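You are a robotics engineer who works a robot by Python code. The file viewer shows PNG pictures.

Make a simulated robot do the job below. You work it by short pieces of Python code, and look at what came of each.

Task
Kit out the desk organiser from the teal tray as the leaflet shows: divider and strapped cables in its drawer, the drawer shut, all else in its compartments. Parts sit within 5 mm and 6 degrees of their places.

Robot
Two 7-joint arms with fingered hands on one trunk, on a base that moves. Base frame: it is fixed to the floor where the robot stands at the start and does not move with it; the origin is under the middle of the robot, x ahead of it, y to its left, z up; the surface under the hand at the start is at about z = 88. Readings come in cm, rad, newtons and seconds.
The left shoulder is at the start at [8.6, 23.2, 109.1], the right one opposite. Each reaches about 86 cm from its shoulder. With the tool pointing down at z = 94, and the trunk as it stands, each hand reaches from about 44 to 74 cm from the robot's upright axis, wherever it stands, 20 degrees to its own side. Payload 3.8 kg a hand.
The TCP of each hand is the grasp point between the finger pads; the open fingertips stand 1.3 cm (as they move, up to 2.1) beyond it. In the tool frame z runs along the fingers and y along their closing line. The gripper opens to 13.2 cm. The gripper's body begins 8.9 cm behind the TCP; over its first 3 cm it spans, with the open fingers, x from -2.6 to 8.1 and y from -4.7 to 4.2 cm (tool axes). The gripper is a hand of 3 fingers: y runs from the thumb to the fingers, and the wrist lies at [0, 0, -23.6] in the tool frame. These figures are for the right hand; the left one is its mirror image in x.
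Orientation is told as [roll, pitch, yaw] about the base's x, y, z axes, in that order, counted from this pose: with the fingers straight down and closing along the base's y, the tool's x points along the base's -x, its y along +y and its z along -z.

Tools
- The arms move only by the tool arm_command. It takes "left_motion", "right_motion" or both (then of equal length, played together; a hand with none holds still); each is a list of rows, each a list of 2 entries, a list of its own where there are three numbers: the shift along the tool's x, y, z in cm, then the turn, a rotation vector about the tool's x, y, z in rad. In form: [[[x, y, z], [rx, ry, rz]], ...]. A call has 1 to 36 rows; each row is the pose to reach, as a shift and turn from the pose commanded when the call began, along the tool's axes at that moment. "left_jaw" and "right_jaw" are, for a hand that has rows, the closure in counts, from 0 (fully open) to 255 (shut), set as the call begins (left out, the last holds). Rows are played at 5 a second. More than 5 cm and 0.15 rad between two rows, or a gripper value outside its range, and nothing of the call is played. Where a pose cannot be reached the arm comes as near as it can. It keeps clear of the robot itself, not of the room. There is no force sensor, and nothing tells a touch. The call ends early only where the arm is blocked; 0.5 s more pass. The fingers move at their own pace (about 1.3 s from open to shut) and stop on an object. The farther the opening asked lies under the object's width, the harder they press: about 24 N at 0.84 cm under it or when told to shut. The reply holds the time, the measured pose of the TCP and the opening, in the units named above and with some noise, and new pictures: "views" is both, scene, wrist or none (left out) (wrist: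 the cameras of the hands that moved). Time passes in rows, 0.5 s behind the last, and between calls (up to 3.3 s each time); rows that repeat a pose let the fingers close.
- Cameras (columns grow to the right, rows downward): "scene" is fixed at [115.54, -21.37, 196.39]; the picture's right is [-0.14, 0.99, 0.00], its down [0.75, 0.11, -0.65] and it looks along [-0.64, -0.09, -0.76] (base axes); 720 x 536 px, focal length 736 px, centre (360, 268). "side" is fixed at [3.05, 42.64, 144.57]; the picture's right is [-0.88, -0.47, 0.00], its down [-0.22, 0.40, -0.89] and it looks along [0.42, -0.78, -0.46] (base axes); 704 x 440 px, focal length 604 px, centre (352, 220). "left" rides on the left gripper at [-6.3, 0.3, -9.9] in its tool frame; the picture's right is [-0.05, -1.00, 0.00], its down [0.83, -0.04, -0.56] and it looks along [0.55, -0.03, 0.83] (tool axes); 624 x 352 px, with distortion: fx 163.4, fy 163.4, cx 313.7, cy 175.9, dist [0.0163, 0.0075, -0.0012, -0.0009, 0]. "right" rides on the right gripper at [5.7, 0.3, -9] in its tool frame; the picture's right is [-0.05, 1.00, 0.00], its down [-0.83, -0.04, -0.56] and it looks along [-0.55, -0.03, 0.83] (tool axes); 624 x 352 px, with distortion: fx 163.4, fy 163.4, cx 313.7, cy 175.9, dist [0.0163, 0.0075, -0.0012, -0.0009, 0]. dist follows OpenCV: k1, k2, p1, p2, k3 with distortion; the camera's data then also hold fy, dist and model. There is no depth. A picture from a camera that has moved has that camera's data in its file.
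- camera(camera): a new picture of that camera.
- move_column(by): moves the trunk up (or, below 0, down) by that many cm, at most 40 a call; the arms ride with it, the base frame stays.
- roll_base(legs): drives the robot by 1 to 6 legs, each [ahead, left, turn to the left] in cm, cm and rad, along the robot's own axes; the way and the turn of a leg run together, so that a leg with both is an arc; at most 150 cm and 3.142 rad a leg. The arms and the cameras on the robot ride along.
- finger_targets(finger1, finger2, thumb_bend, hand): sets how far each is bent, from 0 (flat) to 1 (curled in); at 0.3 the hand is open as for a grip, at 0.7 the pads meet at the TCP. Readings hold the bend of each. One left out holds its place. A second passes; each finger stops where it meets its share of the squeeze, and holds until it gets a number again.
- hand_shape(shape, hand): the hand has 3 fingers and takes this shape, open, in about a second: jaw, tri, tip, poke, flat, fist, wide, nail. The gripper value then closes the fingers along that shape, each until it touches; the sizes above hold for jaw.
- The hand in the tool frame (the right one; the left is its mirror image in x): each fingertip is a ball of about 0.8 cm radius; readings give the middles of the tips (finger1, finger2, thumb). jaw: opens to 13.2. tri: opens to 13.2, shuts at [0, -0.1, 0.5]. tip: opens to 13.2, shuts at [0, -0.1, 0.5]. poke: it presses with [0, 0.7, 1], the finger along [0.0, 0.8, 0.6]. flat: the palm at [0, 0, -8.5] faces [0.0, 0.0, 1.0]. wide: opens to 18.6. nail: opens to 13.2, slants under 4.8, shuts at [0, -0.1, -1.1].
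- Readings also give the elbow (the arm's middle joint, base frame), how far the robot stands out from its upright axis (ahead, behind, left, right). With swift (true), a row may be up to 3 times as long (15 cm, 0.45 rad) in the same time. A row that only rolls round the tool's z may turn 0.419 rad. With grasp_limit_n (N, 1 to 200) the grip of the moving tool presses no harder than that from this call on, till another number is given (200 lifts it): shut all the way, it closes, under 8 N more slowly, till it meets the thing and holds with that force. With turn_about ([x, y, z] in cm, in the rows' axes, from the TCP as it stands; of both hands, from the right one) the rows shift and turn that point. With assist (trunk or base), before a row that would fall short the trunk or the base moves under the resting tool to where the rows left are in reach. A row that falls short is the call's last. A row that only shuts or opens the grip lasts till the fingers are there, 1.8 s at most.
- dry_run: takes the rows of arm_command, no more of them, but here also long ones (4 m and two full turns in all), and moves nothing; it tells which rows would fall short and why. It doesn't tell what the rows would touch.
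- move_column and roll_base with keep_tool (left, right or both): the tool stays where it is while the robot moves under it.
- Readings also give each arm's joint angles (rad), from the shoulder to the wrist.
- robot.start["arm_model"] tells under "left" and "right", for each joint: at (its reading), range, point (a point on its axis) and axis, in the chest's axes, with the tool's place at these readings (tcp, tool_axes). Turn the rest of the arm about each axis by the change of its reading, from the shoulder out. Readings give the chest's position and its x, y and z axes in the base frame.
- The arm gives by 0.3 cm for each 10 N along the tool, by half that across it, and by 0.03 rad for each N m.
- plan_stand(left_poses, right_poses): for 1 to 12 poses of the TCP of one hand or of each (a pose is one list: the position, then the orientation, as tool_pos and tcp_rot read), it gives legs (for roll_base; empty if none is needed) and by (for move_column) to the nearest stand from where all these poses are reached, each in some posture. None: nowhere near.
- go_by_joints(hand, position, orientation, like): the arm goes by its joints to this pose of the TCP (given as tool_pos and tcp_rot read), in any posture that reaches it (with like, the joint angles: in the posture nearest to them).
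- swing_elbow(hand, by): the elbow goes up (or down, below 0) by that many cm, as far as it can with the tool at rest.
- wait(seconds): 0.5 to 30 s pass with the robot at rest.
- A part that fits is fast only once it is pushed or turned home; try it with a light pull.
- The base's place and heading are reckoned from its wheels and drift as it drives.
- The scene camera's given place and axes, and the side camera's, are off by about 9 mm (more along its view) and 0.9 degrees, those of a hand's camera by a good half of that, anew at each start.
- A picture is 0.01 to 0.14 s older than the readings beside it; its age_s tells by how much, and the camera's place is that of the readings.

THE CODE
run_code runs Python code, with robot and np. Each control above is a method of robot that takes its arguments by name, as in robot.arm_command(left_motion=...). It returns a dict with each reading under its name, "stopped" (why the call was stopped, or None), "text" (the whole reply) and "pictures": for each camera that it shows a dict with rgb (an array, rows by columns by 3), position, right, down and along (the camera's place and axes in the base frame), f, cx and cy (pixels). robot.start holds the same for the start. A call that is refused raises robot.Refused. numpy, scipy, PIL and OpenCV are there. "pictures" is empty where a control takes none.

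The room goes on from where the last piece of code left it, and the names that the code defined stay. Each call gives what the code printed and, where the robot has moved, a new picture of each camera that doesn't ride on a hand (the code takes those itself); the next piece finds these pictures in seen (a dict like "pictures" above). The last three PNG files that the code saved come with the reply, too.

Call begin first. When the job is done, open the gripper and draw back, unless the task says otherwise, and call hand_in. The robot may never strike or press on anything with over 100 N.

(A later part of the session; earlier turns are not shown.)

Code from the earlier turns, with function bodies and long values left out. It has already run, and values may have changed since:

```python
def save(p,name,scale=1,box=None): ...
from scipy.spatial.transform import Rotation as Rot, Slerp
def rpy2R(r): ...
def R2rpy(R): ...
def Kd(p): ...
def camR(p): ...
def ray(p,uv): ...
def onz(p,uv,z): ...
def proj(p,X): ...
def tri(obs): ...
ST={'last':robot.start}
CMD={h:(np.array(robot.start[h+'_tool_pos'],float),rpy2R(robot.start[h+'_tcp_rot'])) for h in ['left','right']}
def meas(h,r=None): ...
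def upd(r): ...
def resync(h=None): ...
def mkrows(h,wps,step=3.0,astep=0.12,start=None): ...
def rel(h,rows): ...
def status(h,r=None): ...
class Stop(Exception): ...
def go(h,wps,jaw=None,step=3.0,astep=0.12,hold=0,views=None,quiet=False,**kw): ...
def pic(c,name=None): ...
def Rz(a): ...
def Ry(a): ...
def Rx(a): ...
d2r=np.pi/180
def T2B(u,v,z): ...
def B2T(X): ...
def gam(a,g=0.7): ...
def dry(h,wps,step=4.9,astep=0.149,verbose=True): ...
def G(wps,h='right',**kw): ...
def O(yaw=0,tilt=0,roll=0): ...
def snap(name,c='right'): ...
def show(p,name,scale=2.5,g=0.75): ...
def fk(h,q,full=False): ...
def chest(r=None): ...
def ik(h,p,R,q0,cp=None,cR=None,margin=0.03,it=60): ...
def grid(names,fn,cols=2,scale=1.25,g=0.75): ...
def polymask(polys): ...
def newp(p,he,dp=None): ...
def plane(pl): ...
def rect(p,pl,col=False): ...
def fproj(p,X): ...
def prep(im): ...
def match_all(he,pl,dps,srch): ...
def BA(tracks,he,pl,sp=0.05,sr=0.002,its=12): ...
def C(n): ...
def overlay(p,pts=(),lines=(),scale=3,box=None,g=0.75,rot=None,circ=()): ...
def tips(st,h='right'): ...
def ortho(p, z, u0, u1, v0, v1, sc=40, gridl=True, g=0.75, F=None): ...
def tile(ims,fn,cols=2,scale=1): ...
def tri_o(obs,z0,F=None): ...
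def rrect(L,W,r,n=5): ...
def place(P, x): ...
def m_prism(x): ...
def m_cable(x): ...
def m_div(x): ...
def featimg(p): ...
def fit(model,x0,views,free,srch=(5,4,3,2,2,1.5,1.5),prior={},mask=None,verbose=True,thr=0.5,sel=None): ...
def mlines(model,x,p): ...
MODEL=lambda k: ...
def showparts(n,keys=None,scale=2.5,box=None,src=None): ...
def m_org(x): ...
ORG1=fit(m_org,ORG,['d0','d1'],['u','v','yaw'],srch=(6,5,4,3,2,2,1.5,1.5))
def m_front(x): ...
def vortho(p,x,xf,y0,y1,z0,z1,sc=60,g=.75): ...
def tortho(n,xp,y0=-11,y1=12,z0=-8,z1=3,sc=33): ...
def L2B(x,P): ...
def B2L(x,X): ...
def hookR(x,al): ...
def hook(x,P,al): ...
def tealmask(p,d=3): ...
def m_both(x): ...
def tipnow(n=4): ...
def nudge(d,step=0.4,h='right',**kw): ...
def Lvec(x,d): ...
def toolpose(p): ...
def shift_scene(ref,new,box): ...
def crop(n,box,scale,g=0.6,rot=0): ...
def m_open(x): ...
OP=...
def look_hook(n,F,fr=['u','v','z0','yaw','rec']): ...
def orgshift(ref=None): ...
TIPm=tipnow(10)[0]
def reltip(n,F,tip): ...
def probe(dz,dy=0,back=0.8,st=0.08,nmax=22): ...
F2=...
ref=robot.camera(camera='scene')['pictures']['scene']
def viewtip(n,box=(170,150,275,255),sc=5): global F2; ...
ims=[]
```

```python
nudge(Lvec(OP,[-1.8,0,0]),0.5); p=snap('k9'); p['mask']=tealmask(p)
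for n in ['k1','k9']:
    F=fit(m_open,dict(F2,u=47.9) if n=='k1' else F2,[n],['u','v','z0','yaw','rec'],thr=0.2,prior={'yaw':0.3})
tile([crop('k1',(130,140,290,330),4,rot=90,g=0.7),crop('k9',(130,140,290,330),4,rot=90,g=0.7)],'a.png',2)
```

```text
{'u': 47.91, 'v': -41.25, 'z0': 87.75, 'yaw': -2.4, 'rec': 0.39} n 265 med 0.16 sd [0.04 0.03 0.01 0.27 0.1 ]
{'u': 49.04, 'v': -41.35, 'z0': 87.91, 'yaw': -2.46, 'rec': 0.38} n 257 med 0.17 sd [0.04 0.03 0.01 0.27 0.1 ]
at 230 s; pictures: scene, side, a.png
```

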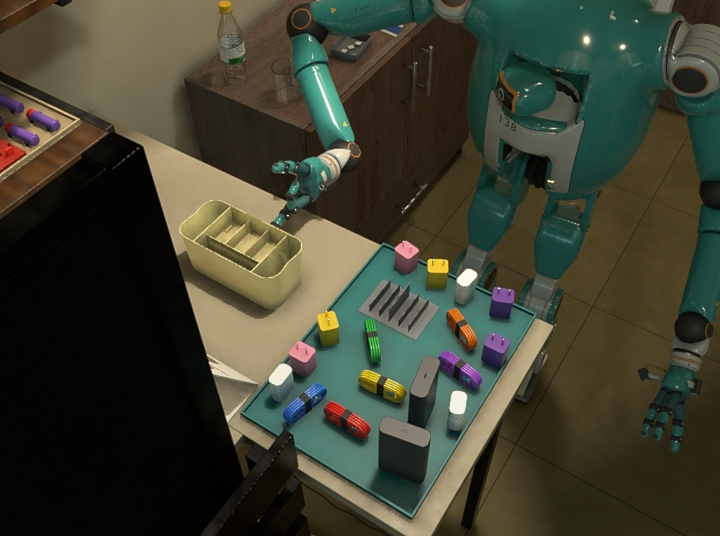

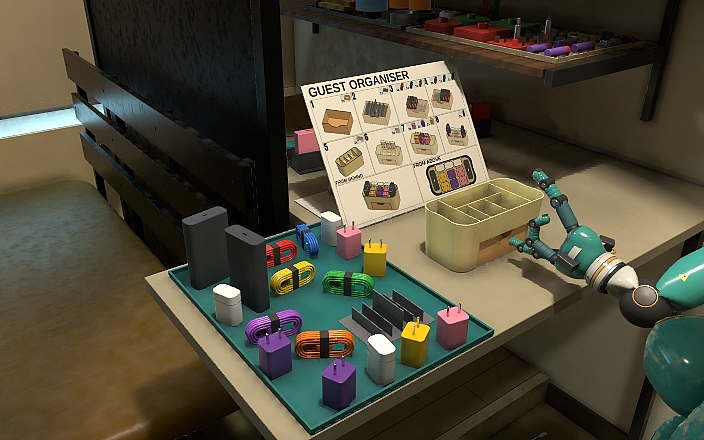

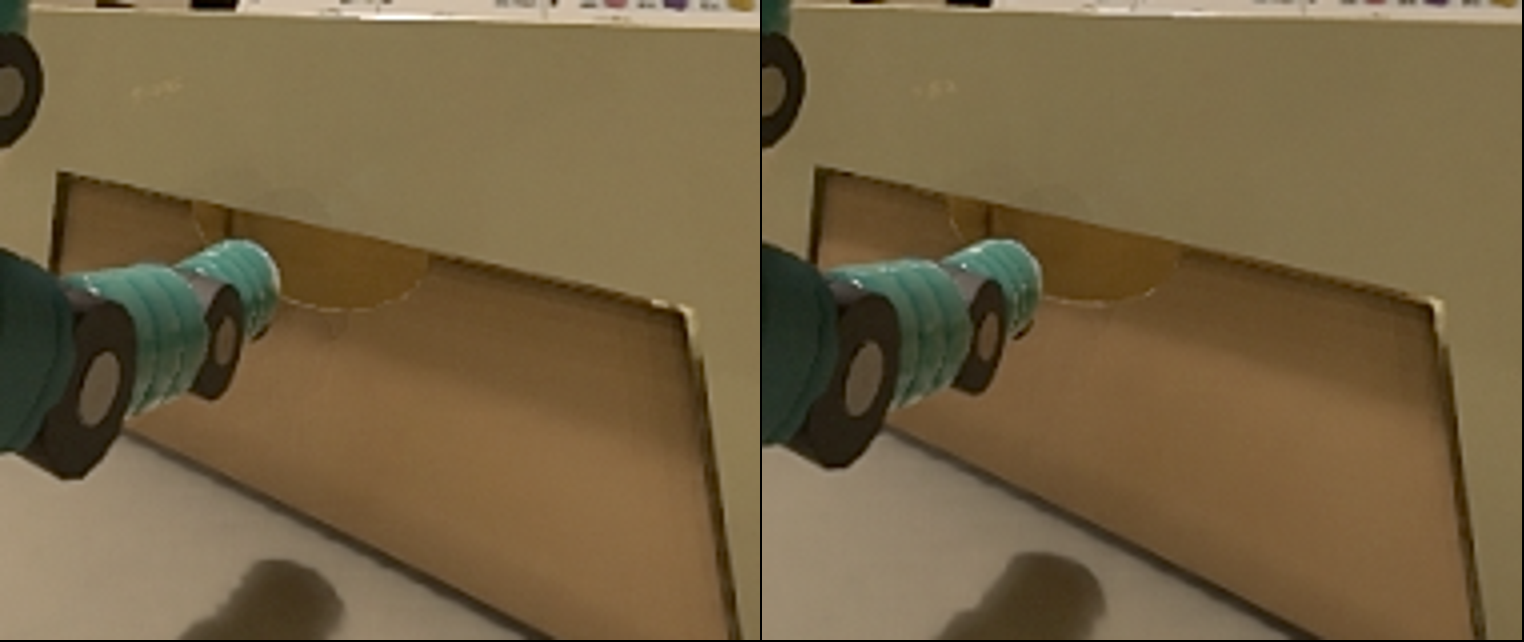

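```python
r=upd(robot.finger_targets(finger1=0.45,hand='right')); r=upd(robot.finger_targets(finger1=0.3,hand='right')); robot.wait(seconds=1)
Rh=CMD['right'][1]
go('right',[(T2B(39.3,-39.73,100.5),Rh),(T2B(39.9,-39.75,100.06),Rh,0.15)],step=0.3,quiet=True)
ims=[viewtip('kq')]
ref=robot.camera(camera='scene')['pictures']['scene']
for i in range(24):
    nudge(Lvec(OP,[0.1,0,0]),0.1); sh=orgshift(ref)
    if i in (9,14,19,23) or np.abs(sh).max()>0.3: print(i,sh); ims.append(viewtip('kq'))
    if np.abs(sh).max()>0.3: break
tile(ims,'a.png',3)
```

```text
[-6.82  0.08  5.14] 48.94 [1.16 7.4  0.5 ] [0.3, 1.0, 0.3]
7 [-0.02  0.18 -0.66  0.46]
[-6.05  0.1   5.1 ] 49.13 [1.13 7.41 0.56] [0.29, 1.0, 0.3]
at 243 s; pictures: scene, side, a.png
```

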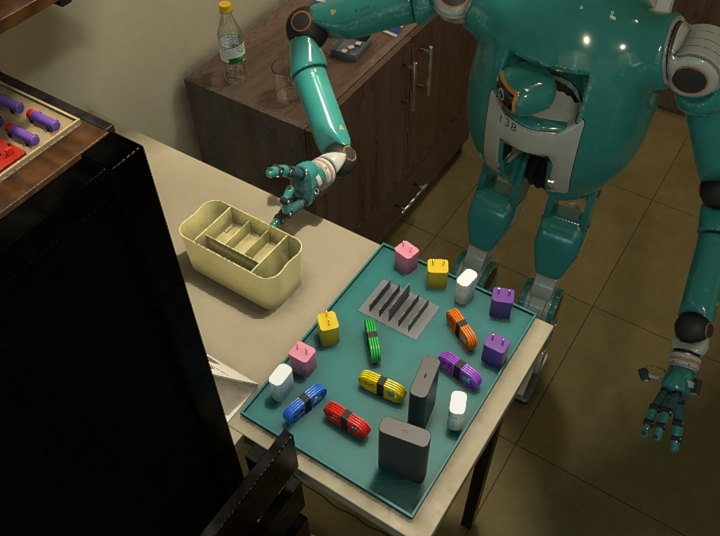

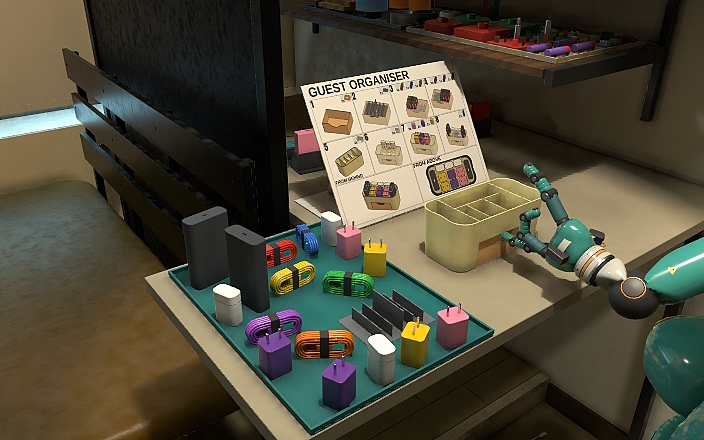

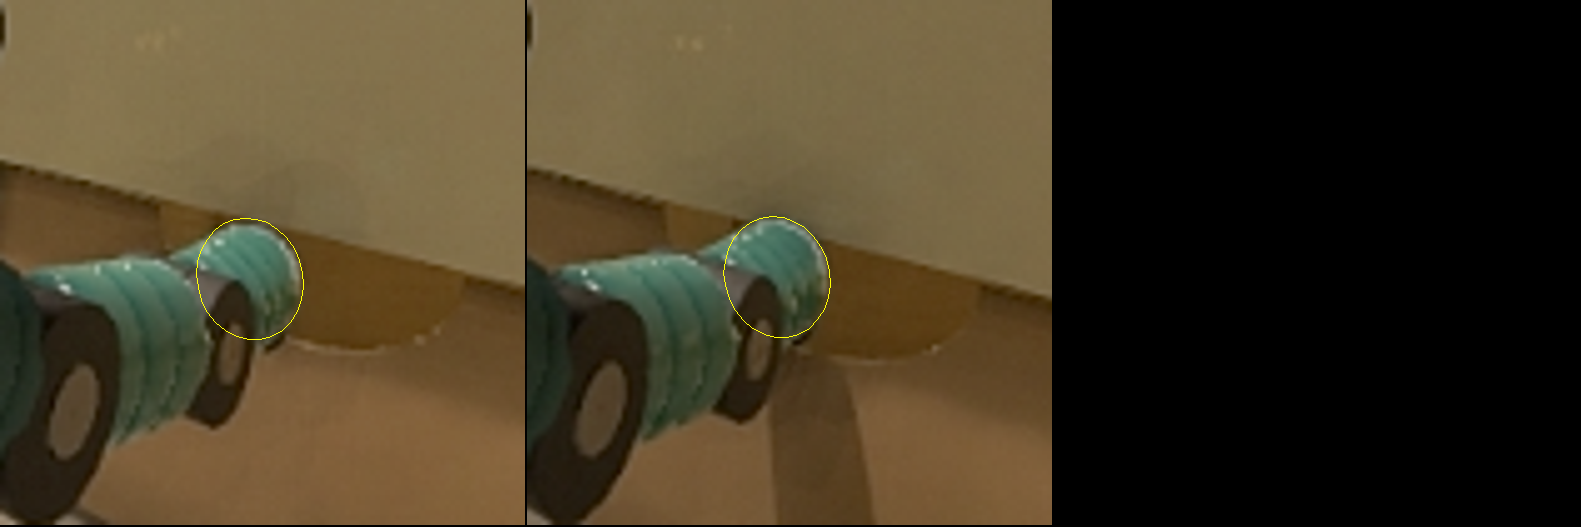

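```python
nudge(Lvec(OP,[-0.3,0,0]),0.1); nudge(Lvec(OP,[0,0,-0.11]),0.1)
ims=[viewtip('kq')]
ref=robot.camera(camera='scene')['pictures']['scene']
for i in range(19):
    nudge(Lvec(OP,[0.1,0,0]),0.1); sh=orgshift(ref)
    if i in (7,12,18) or np.abs(sh).max()>0.3: print(i,sh); ims.append(viewtip('kq'))
    if np.abs(sh).max()>0.3: break
tile(ims,'a.png',3)
```

```text
[-6.21  0.05  5.02] 49.0 [1.2  7.42 0.47] [0.29, 1.0, 0.3]
7 [-0.01 -0.01  0.01 -0.  ]
[-5.44  0.09  5.  ] 48.99 [1.2  7.42 0.47] [0.29, 1.0, 0.3]
12 [-0.01 -0.01  0.   -0.  ]
[-4.91  0.06  5.02] 48.8 [1.2  7.42 0.47] [0.3, 1.0, 0.3]
18 [-0.    0.    0.06 -0.04]
[-4.31  0.06  5.04] 48.95 [1.19 7.42 0.57] [0.29, 1.0, 0.3]
at 259 s; pictures: scene, side, a.png
```

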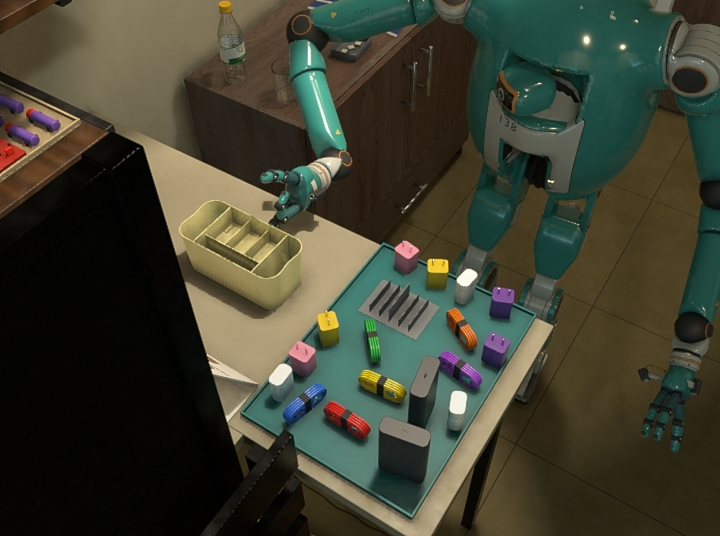

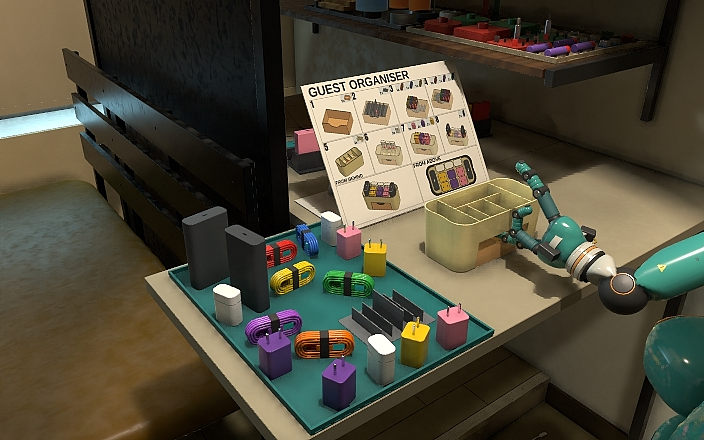

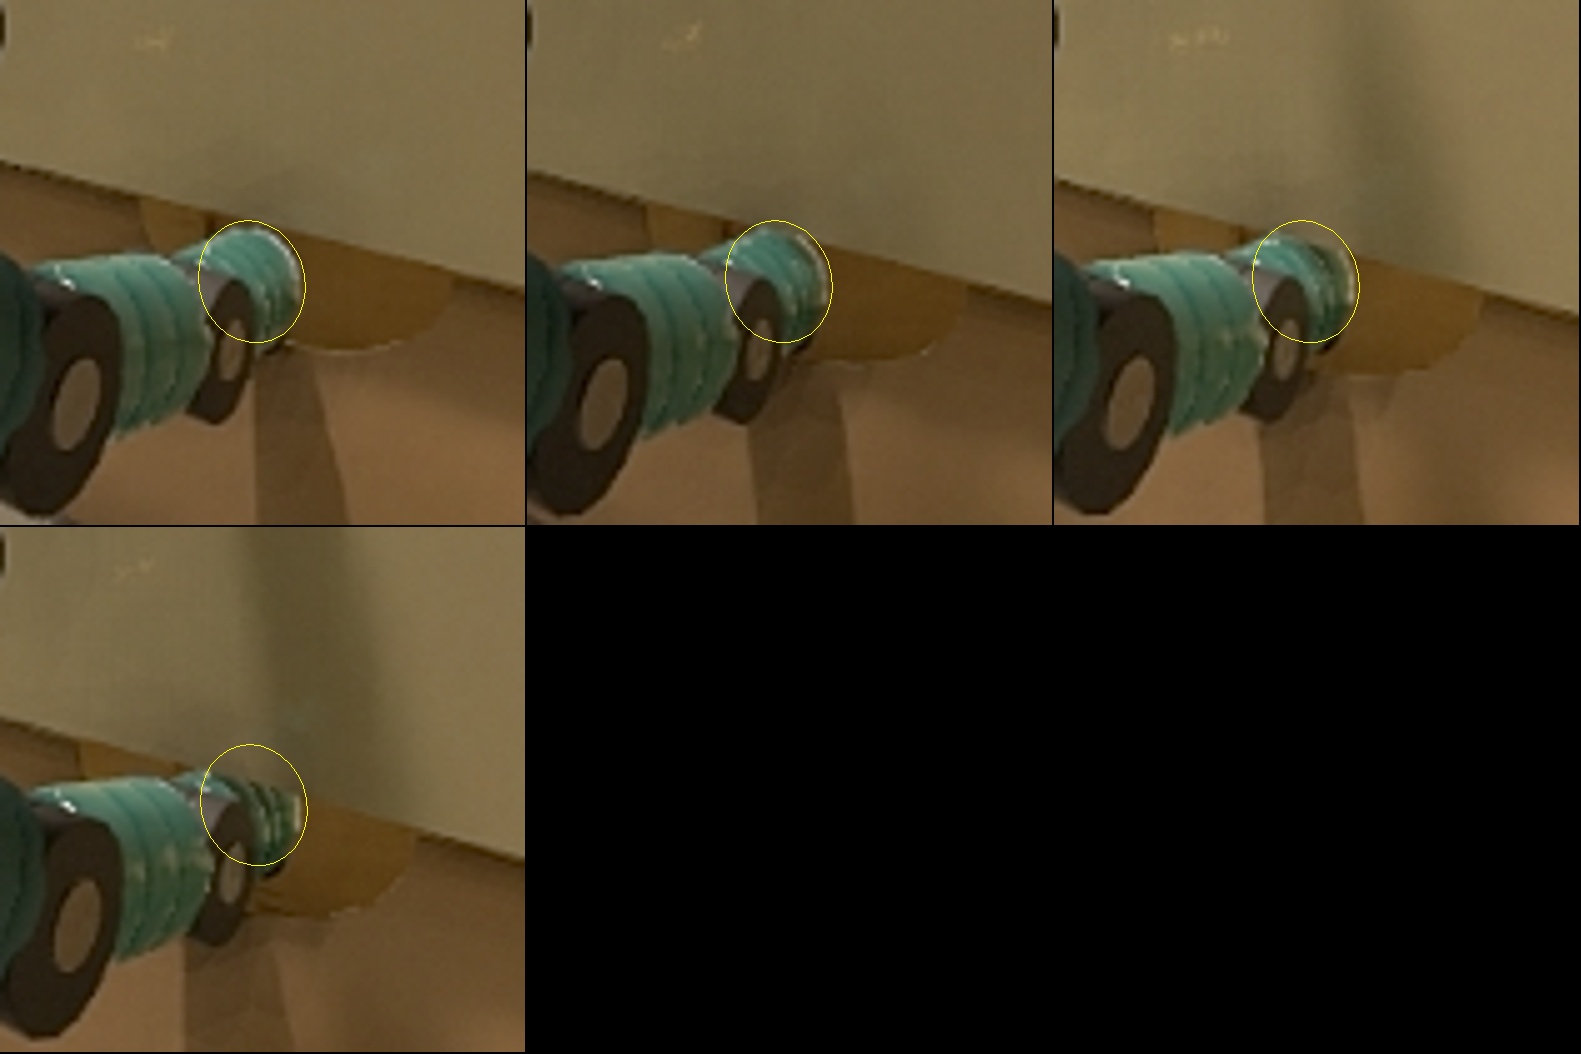

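```python
def pivot(deg,back,d=(0,0,0),astep=0.04,step=0.2):
    p,R=CMD['right']; c=p+R@TIPm+Lvec(OP,[-back,0,0])
    Q=Rot.from_rotvec(Lvec(OP,[0,1,0])*deg*d2r).as_matrix()
    wps=[]
    n=int(np.ceil(abs(deg)*d2r/astep))
    for i in range(1,n+1):
        Q=Rot.from_rotvec(Lvec(OP,[0,1,0])*deg*d2r*i/n).as_matrix()
        wps.append((c+Q@(p-c)+Lvec(OP,d)*i/n,Q@R))
    return go('right',wps,step=2,quiet=True)
ims=[]; B=(150,130,300,280)
pivot(12,0.9,(0,0,-0.35)); print(orgshift(ref)); ims.append(viewtip('kq',B,3.5))
nudge(Lvec(OP,[0,0,-0.3]),0.1); print(orgshift(ref)); ims.append(viewtip('kq',B,3.5))
nudge(Lvec(OP,[-0.6,0,0]),0.15); print(orgshift(ref)); ims.append(viewtip('kq',B,3.5))
tile(ims,'a.png',3)
```

```text
[-0.04 -0.01  0.02  0.05]
[-4.45  0.15  4.68] 48.97 [1.19 7.31 0.57] [0.3, 1.0, 0.3]
[-0.06 -0.01  0.02  0.06]
[-4.27  0.11  4.74] 48.88 [1.19 7.28 0.55] [0.3, 1.0, 0.3]
[ 0.68 -0.64  1.05 -0.97]
[-4.5   0.1   4.79] 48.91 [1.19 7.2  0.6 ] [0.31, 1.0, 0.3]
at 268 s; pictures: scene, side, a.png
```

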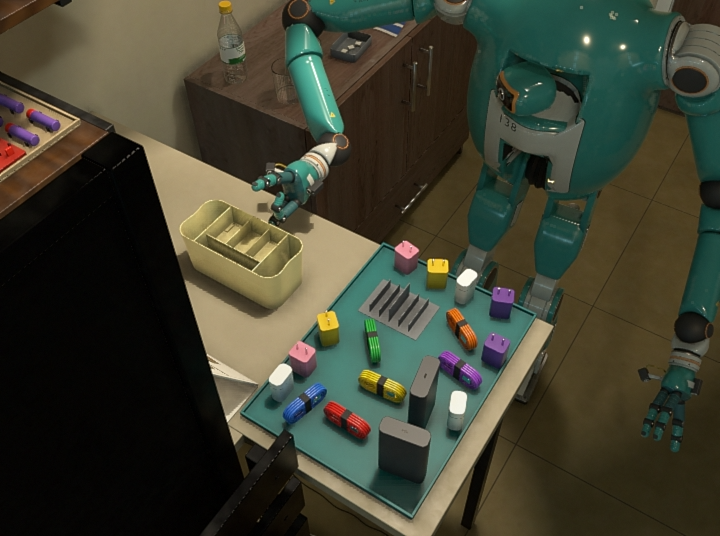

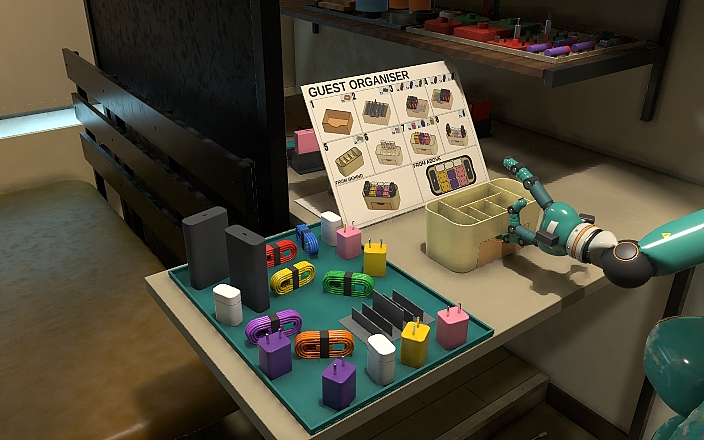

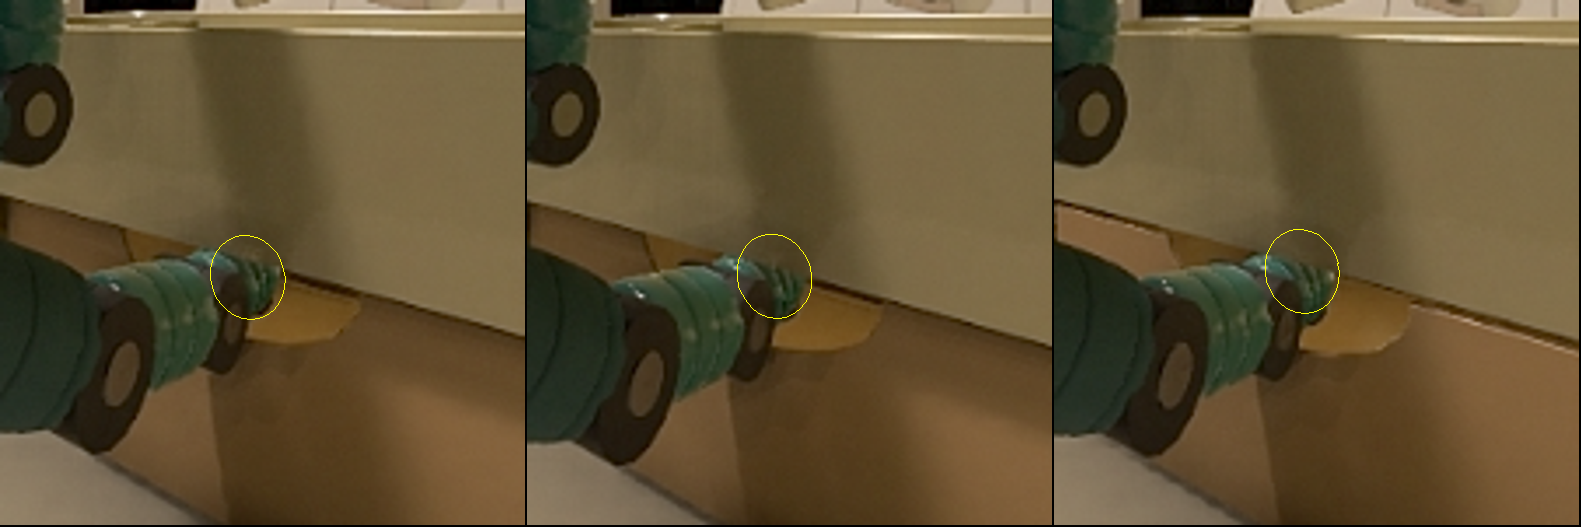

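```python
ims=[]
def vt(B=(130,120,310,300),sc=2.9):
    t=tipnow(2)[0]; p=snap('kq'); P0,R=toolpose('kq'); X=B2L(dict(OP,u=48.9),P0+R@t); print('tip',X,'tool',t,'shift',orgshift(ref))
    return overlay(C('kq'),circ=[(P0+R@t,0.8)],scale=sc,box=B).rotate(90,expand=True)
nudge(Lvec(OP,[-0.8,0,0]),0.15); ims.append(vt())
pivot(12,0.8,(-0.6,0,0.05)); ims.append(vt())
nudge(Lvec(OP,[-0.8,0,0]),0.15); ims.append(vt())
tile(ims,'a.png',3)
```

```text
tip [-5.57  0.18  4.58] tool [1.21 7.34 0.51] shift [ 1.65 -1.36  1.9  -1.96]
tip [-6.    0.23  4.6 ] tool [1.15 7.21 0.68] shift [ 3.43 -6.4   1.    0.67]
tip [-6.9   0.08  4.35] tool [1.19 7.28 0.55] shift [ 3.31 -5.44  0.27 -1.21]
at 278 s; pictures: scene, side, a.png
```

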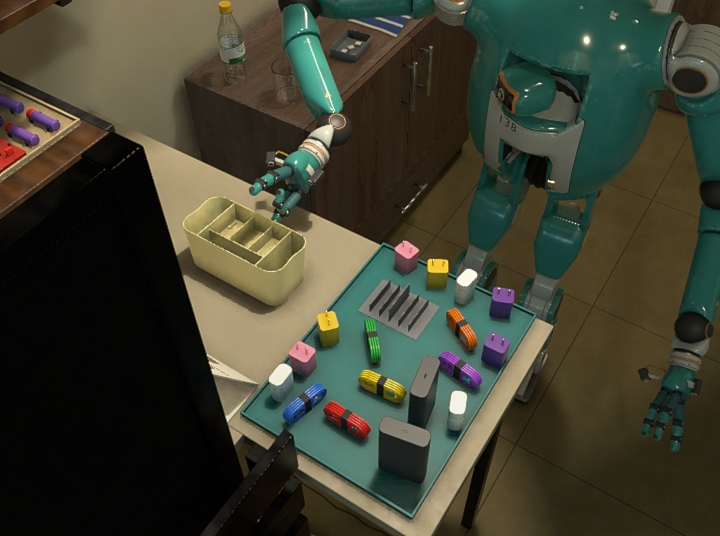

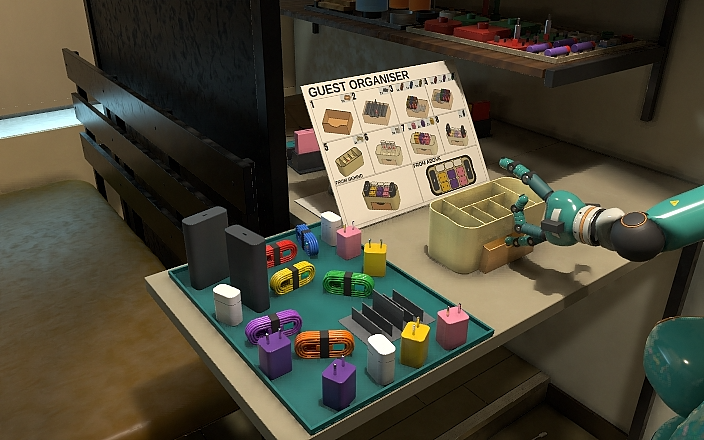

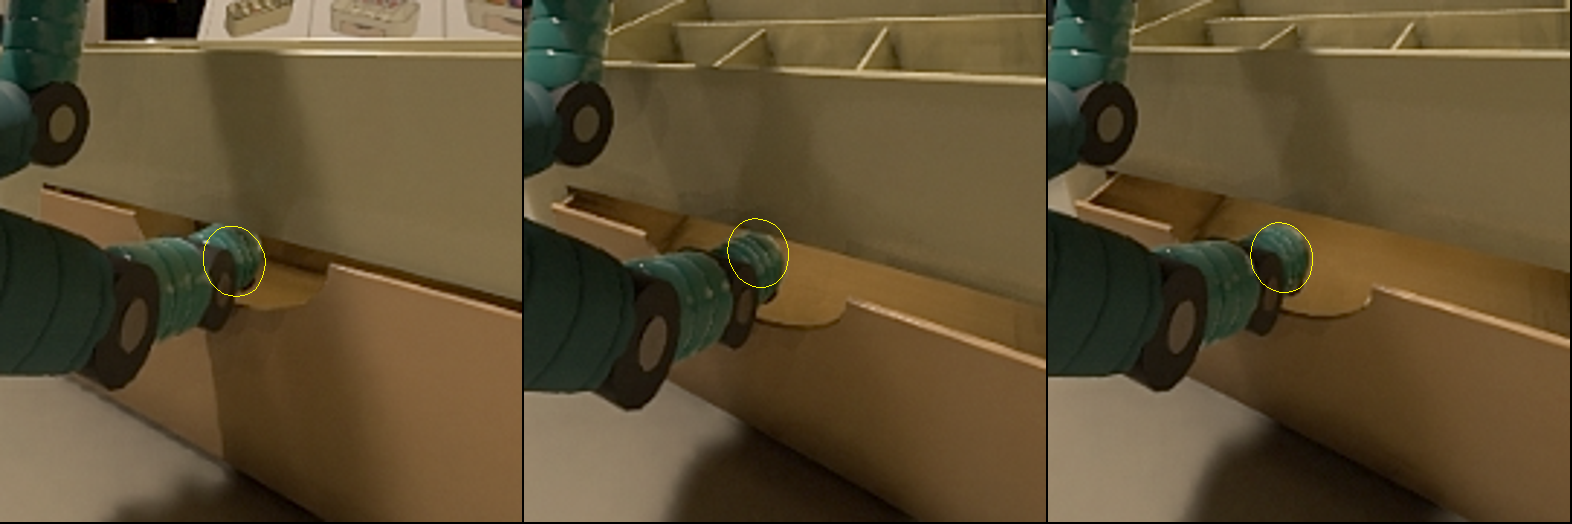

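```python
ims=[]
nudge(Lvec(OP,[0,0,0.3]),0.1); ims.append(vt())
pivot(14,0.9,(-1.0,0,0.15)); ims.append(vt())
pivot(12,0.9,(-1.2,0,0.15)); ims.append(vt())
tile(ims,'a.png',3); print(status('right'))
```

```text
tip [-6.87  0.11  4.65] tool [1.25 7.27 0.56] shift [ 3.57 -5.09  1.16 -3.36]
tip [-8.03  0.15  4.39] tool [1.22 7.43 0.55] shift [ 2.57 -2.41  2.88 -3.05]
tip [-9.3   0.06  4.38] tool [1.18 7.41 0.51] shift [ 2.58 -2.42  2.86 -3.06]
right t=288.2 pos [ 24.16 -53.93  98.45] err [ 0.26 -0.07  0.  ] rot_err [-0.002, -0.001, 0.004] w 13.45 q [1.379, 1.417, -1.475, 1.934, 0.555, -0.78, -1.705] elb [-20.18, -53.71, 122.42] stopped None
at 288 s; pictures: scene, side, a.png
```

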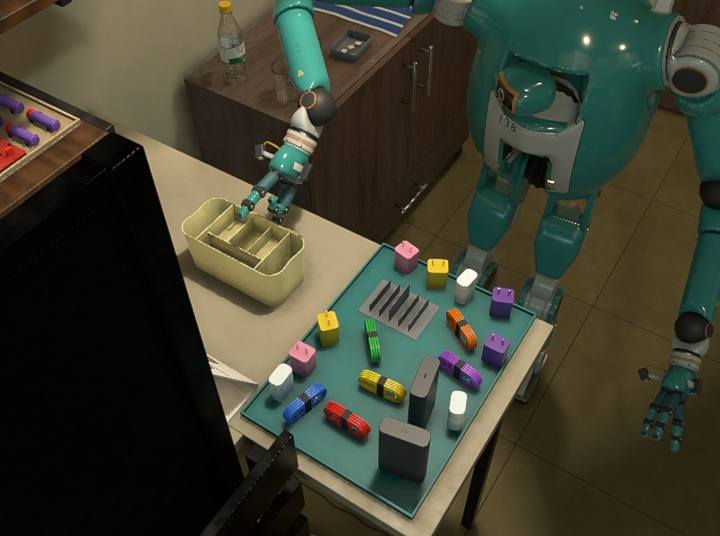

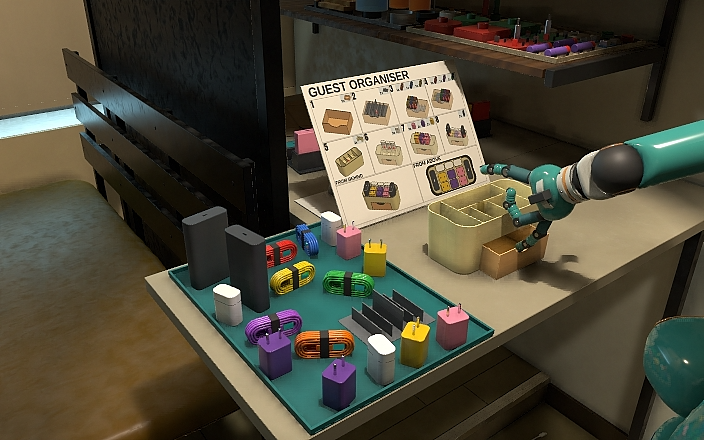

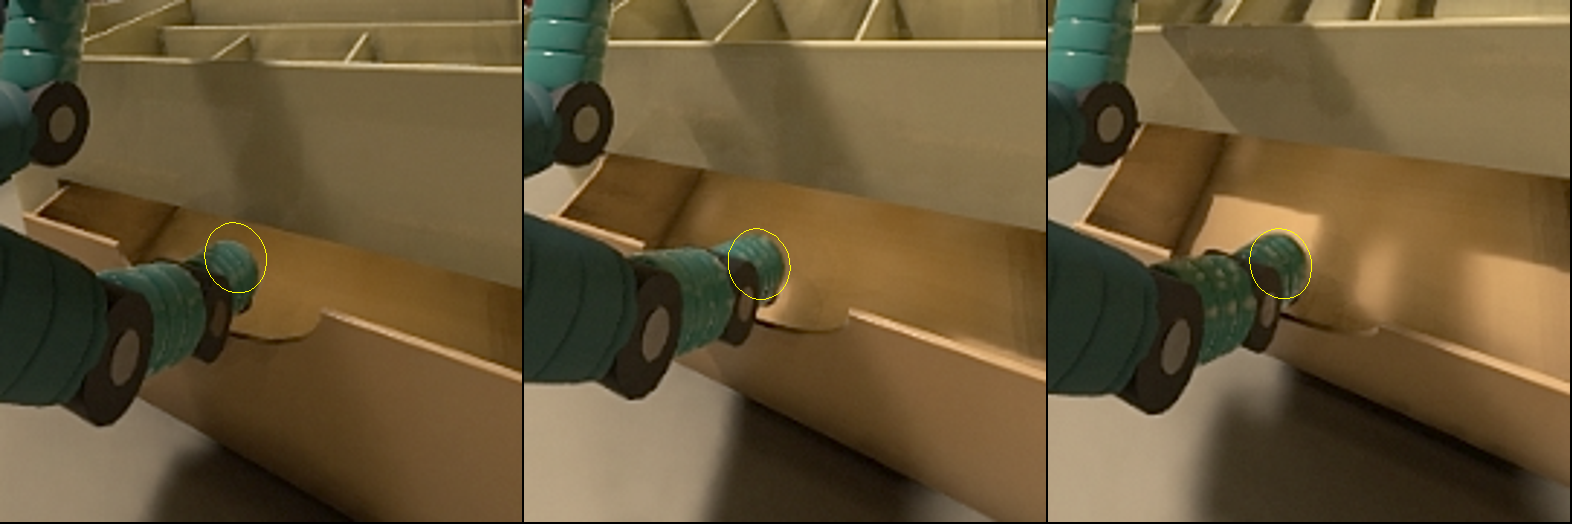

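```python
ims=[]
ref=robot.camera(camera='scene')['pictures']['scene']
nudge(Lvec(OP,[0.1,0,-0.4]),0.2)
nudge(Lvec(OP,[-1.6,0,0]),0.3); ims.append(vt())
nudge(Lvec(OP,[-1.6,0,0]),0.3); ims.append(vt())
HOOKP=CMD['right']
nudge(Lvec(OP,[0.6,0,0.2]),0.3); nudge(Lvec(OP,[0,0,5]),1.0)
G([(T2B(38,-41,108),O(-90,30))])
r=upd(robot.hand_shape(shape='jaw',hand='right'))
G([(T2B(42,-41,104),O(0,-5))]); snap('e1')
G([(T2B(41,-41,102),O(-60,0))]); snap('e2')
G([(T2B(40,-41,102),O(60,0))]); snap('e3')
G([(T2B(37,-41,102),O(0,0))]); snap('e4')
grid(['e1','e2','e3','e4'],'a.png')
```

```text
tip [-10.86   0.03   4.02] tool [1.2  7.4  0.49] shift [0.03 0.04 0.02 0.05]
tip [-12.37   0.04   3.97] tool [1.2  7.4  0.49] shift [ 0.    0.02 -0.02  0.01]
right t=303.0 pos [ 18.6  -52.77 107.87] err [ 0.1  -0.02 -0.13] rot_err [-0.002, 0.005, 0.005] w 13.5 q [1.834, 0.997, -1.55, 1.318, 1.461, -1.841, 0.616] elb [-6.17, -46.99, 129.33] stopped None
right t=307.2 pos [ 22.32 -54.52 103.94] err [ 0.15 -0.17 -0.06] rot_err [0.002, 0.003, 0.005] w 13.17 q [1.686, 0.913, -1.351, 0.766, 1.723, -1.742, -1.367] elb [-4.05, -46.46, 124.45] stopped None
right t=309.8 pos [ 21.29 -54.07 102.12] err [ 0.04 -0.12  0.12] rot_err [-0.004, 0.002, 0.003] w 13.17 q [1.649, 1.052, -1.401, 1.056, 1.752, -1.581, -0.182] elb [-7.56, -49.13, 124.63] stopped None
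right t=314.3 pos [ 20.54 -53.62 102.08] err [ 0.21 -0.07  0.08] rot_err [-0.002, -0.001, 0.001] w 13.17 q [1.613, 1.089, -1.332, 1.129, 1.719, -1.597, -2.239] elb [-9.19, -50.06, 124.47] stopped None
right t=317.0 pos [ 17.81 -52.4  102.01] err [ 0.23 -0.05  0.01] rot_err [-0.003, -0.002, 0.002] w 13.17 q [1.609, 1.197, -1.344, 1.33, 1.742, -1.573, -1.1] elb [-12.03, -51.05, 125.05] stopped None
at 317 s; pictures: scene, side, a.png
```

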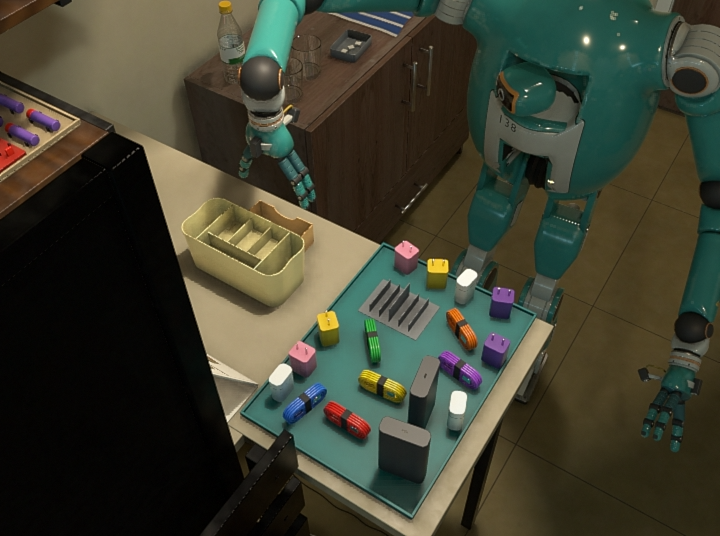

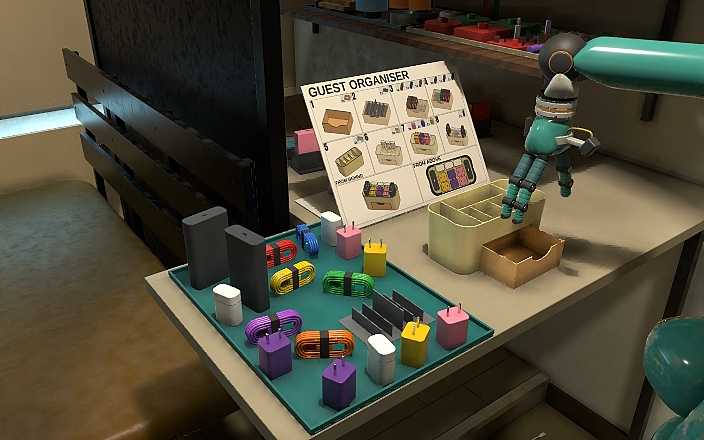

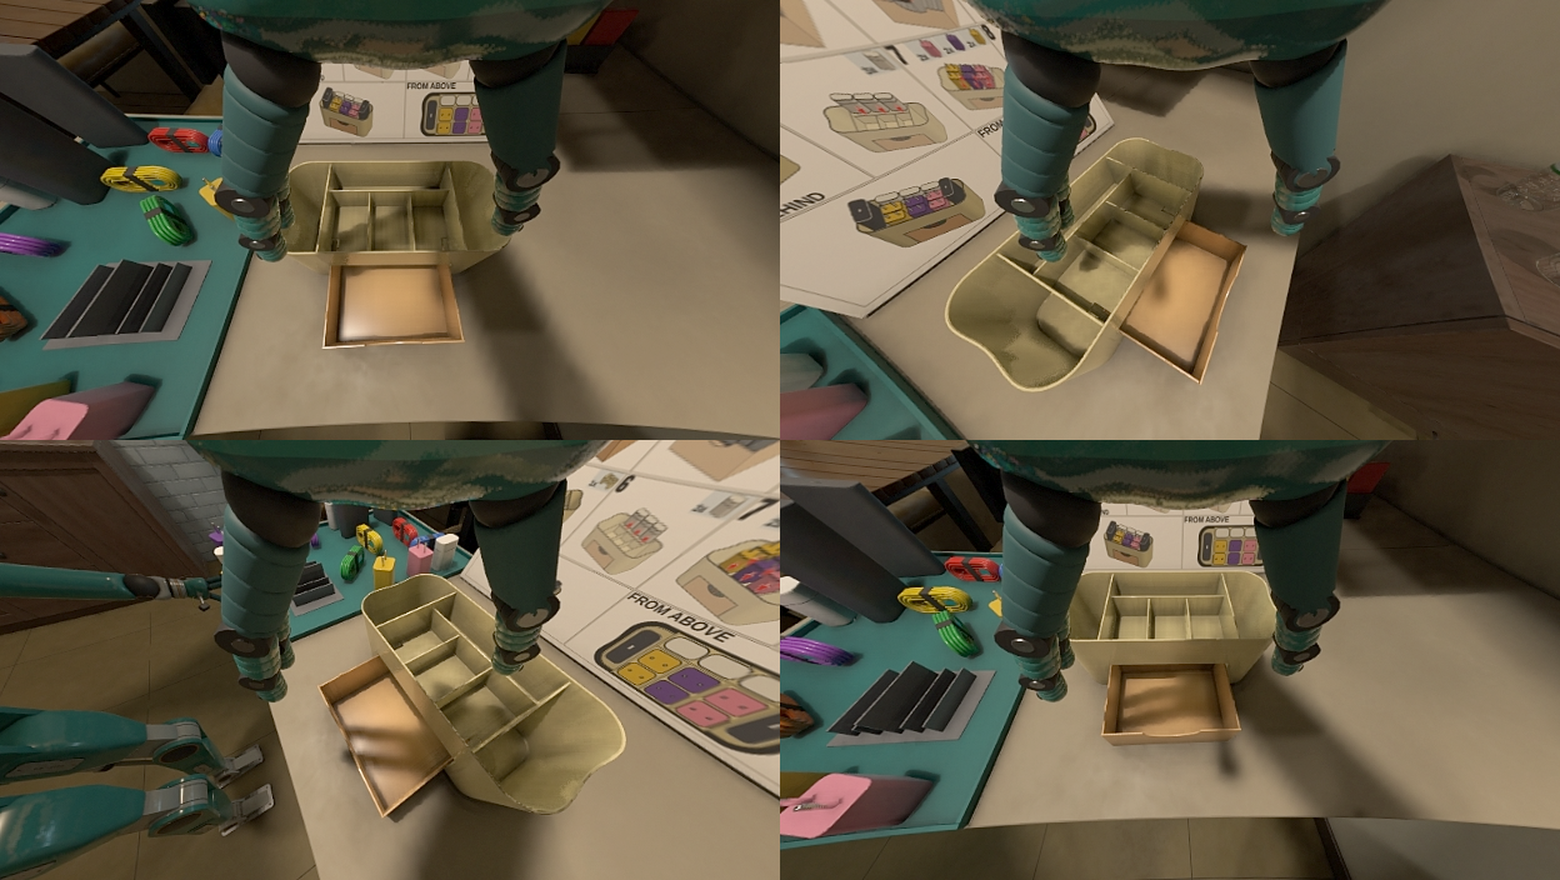

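```python
EV=['e1','e2','e3','e4']
ORG2=fit(m_org,dict(ORG1,u=48.2),EV,['u','v','yaw'],srch=(6,5,4,3,2,2,1.5,1.5))
ORG2=fit(m_org,ORG2,EV,['u','v','yaw','z0'],srch=(2,1.5,1.5))
def m_drawer(x):
    # origin: middle of the front wall's top, at table level; +x into the organiser
    w=x['dw']/2; h=x['dh']; D=x['D']
    P=[[D,w,h],[0,w,h],[0,3,h],[0,-3,h],[0,-w,h],[D,-w,h]]; loops=[[0,1,2],[3,4,5]]
    if x.get('back'): loops.append([5,0])
    if x.get('floor',1):
        a=x['fw']/2; P+=[[x['fb'],a,x['fz']],[x['ff'],a,x['fz']],[x['ff'],-a,x['fz']],[x['fb'],-a,x['fz']]]; loops.append([9,6])
        loops+= [[6,7],[8,9]]
    return place(np.array(P),x),False,loops
DR=dict(u=35.6,v=-41.0,yaw=-2,z0=87.9,dw=12.9,dh=5.3,D=6.5,fw=12.4,fb=9.6,ff=0.3,fz=0.4,floor=0)
DR=fit(m_drawer,DR,EV,['u','v','yaw','dw','dh'])
tile([overlay(C(n),lines=mlines(m_org,ORG2,C(n))+mlines(m_drawer,DR,C(n)),scale=3.6,box=(210,130,420,320)) for n in EV],'a.png')
def Fl(x): return lambda P: place(P,dict(x,z0=0))
tile([ortho(C(n),88.3,-1,12,-8,8,45,F=Fl(DR)) for n in EV],'b.png')
```

```text
{'u': 47.91, 'v': -41.23, 'yaw': -2.15} n 1835 med 0.41 sd [0.01 0.01 0.05]
{'u': 47.9, 'v': -41.23, 'yaw': -2.15, 'z0': 88.03} n 1842 med 0.4 sd [0.01 0.01 0.05 0.01]
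{'u': 35.45, 'v': -40.94, 'yaw': -0.5, 'dw': 12.99, 'dh': 5.09} n 465 med 0.24 sd [0.01 0.01 0.11 0.02 0.03]
at 317 s; pictures: a.png, b.png
```

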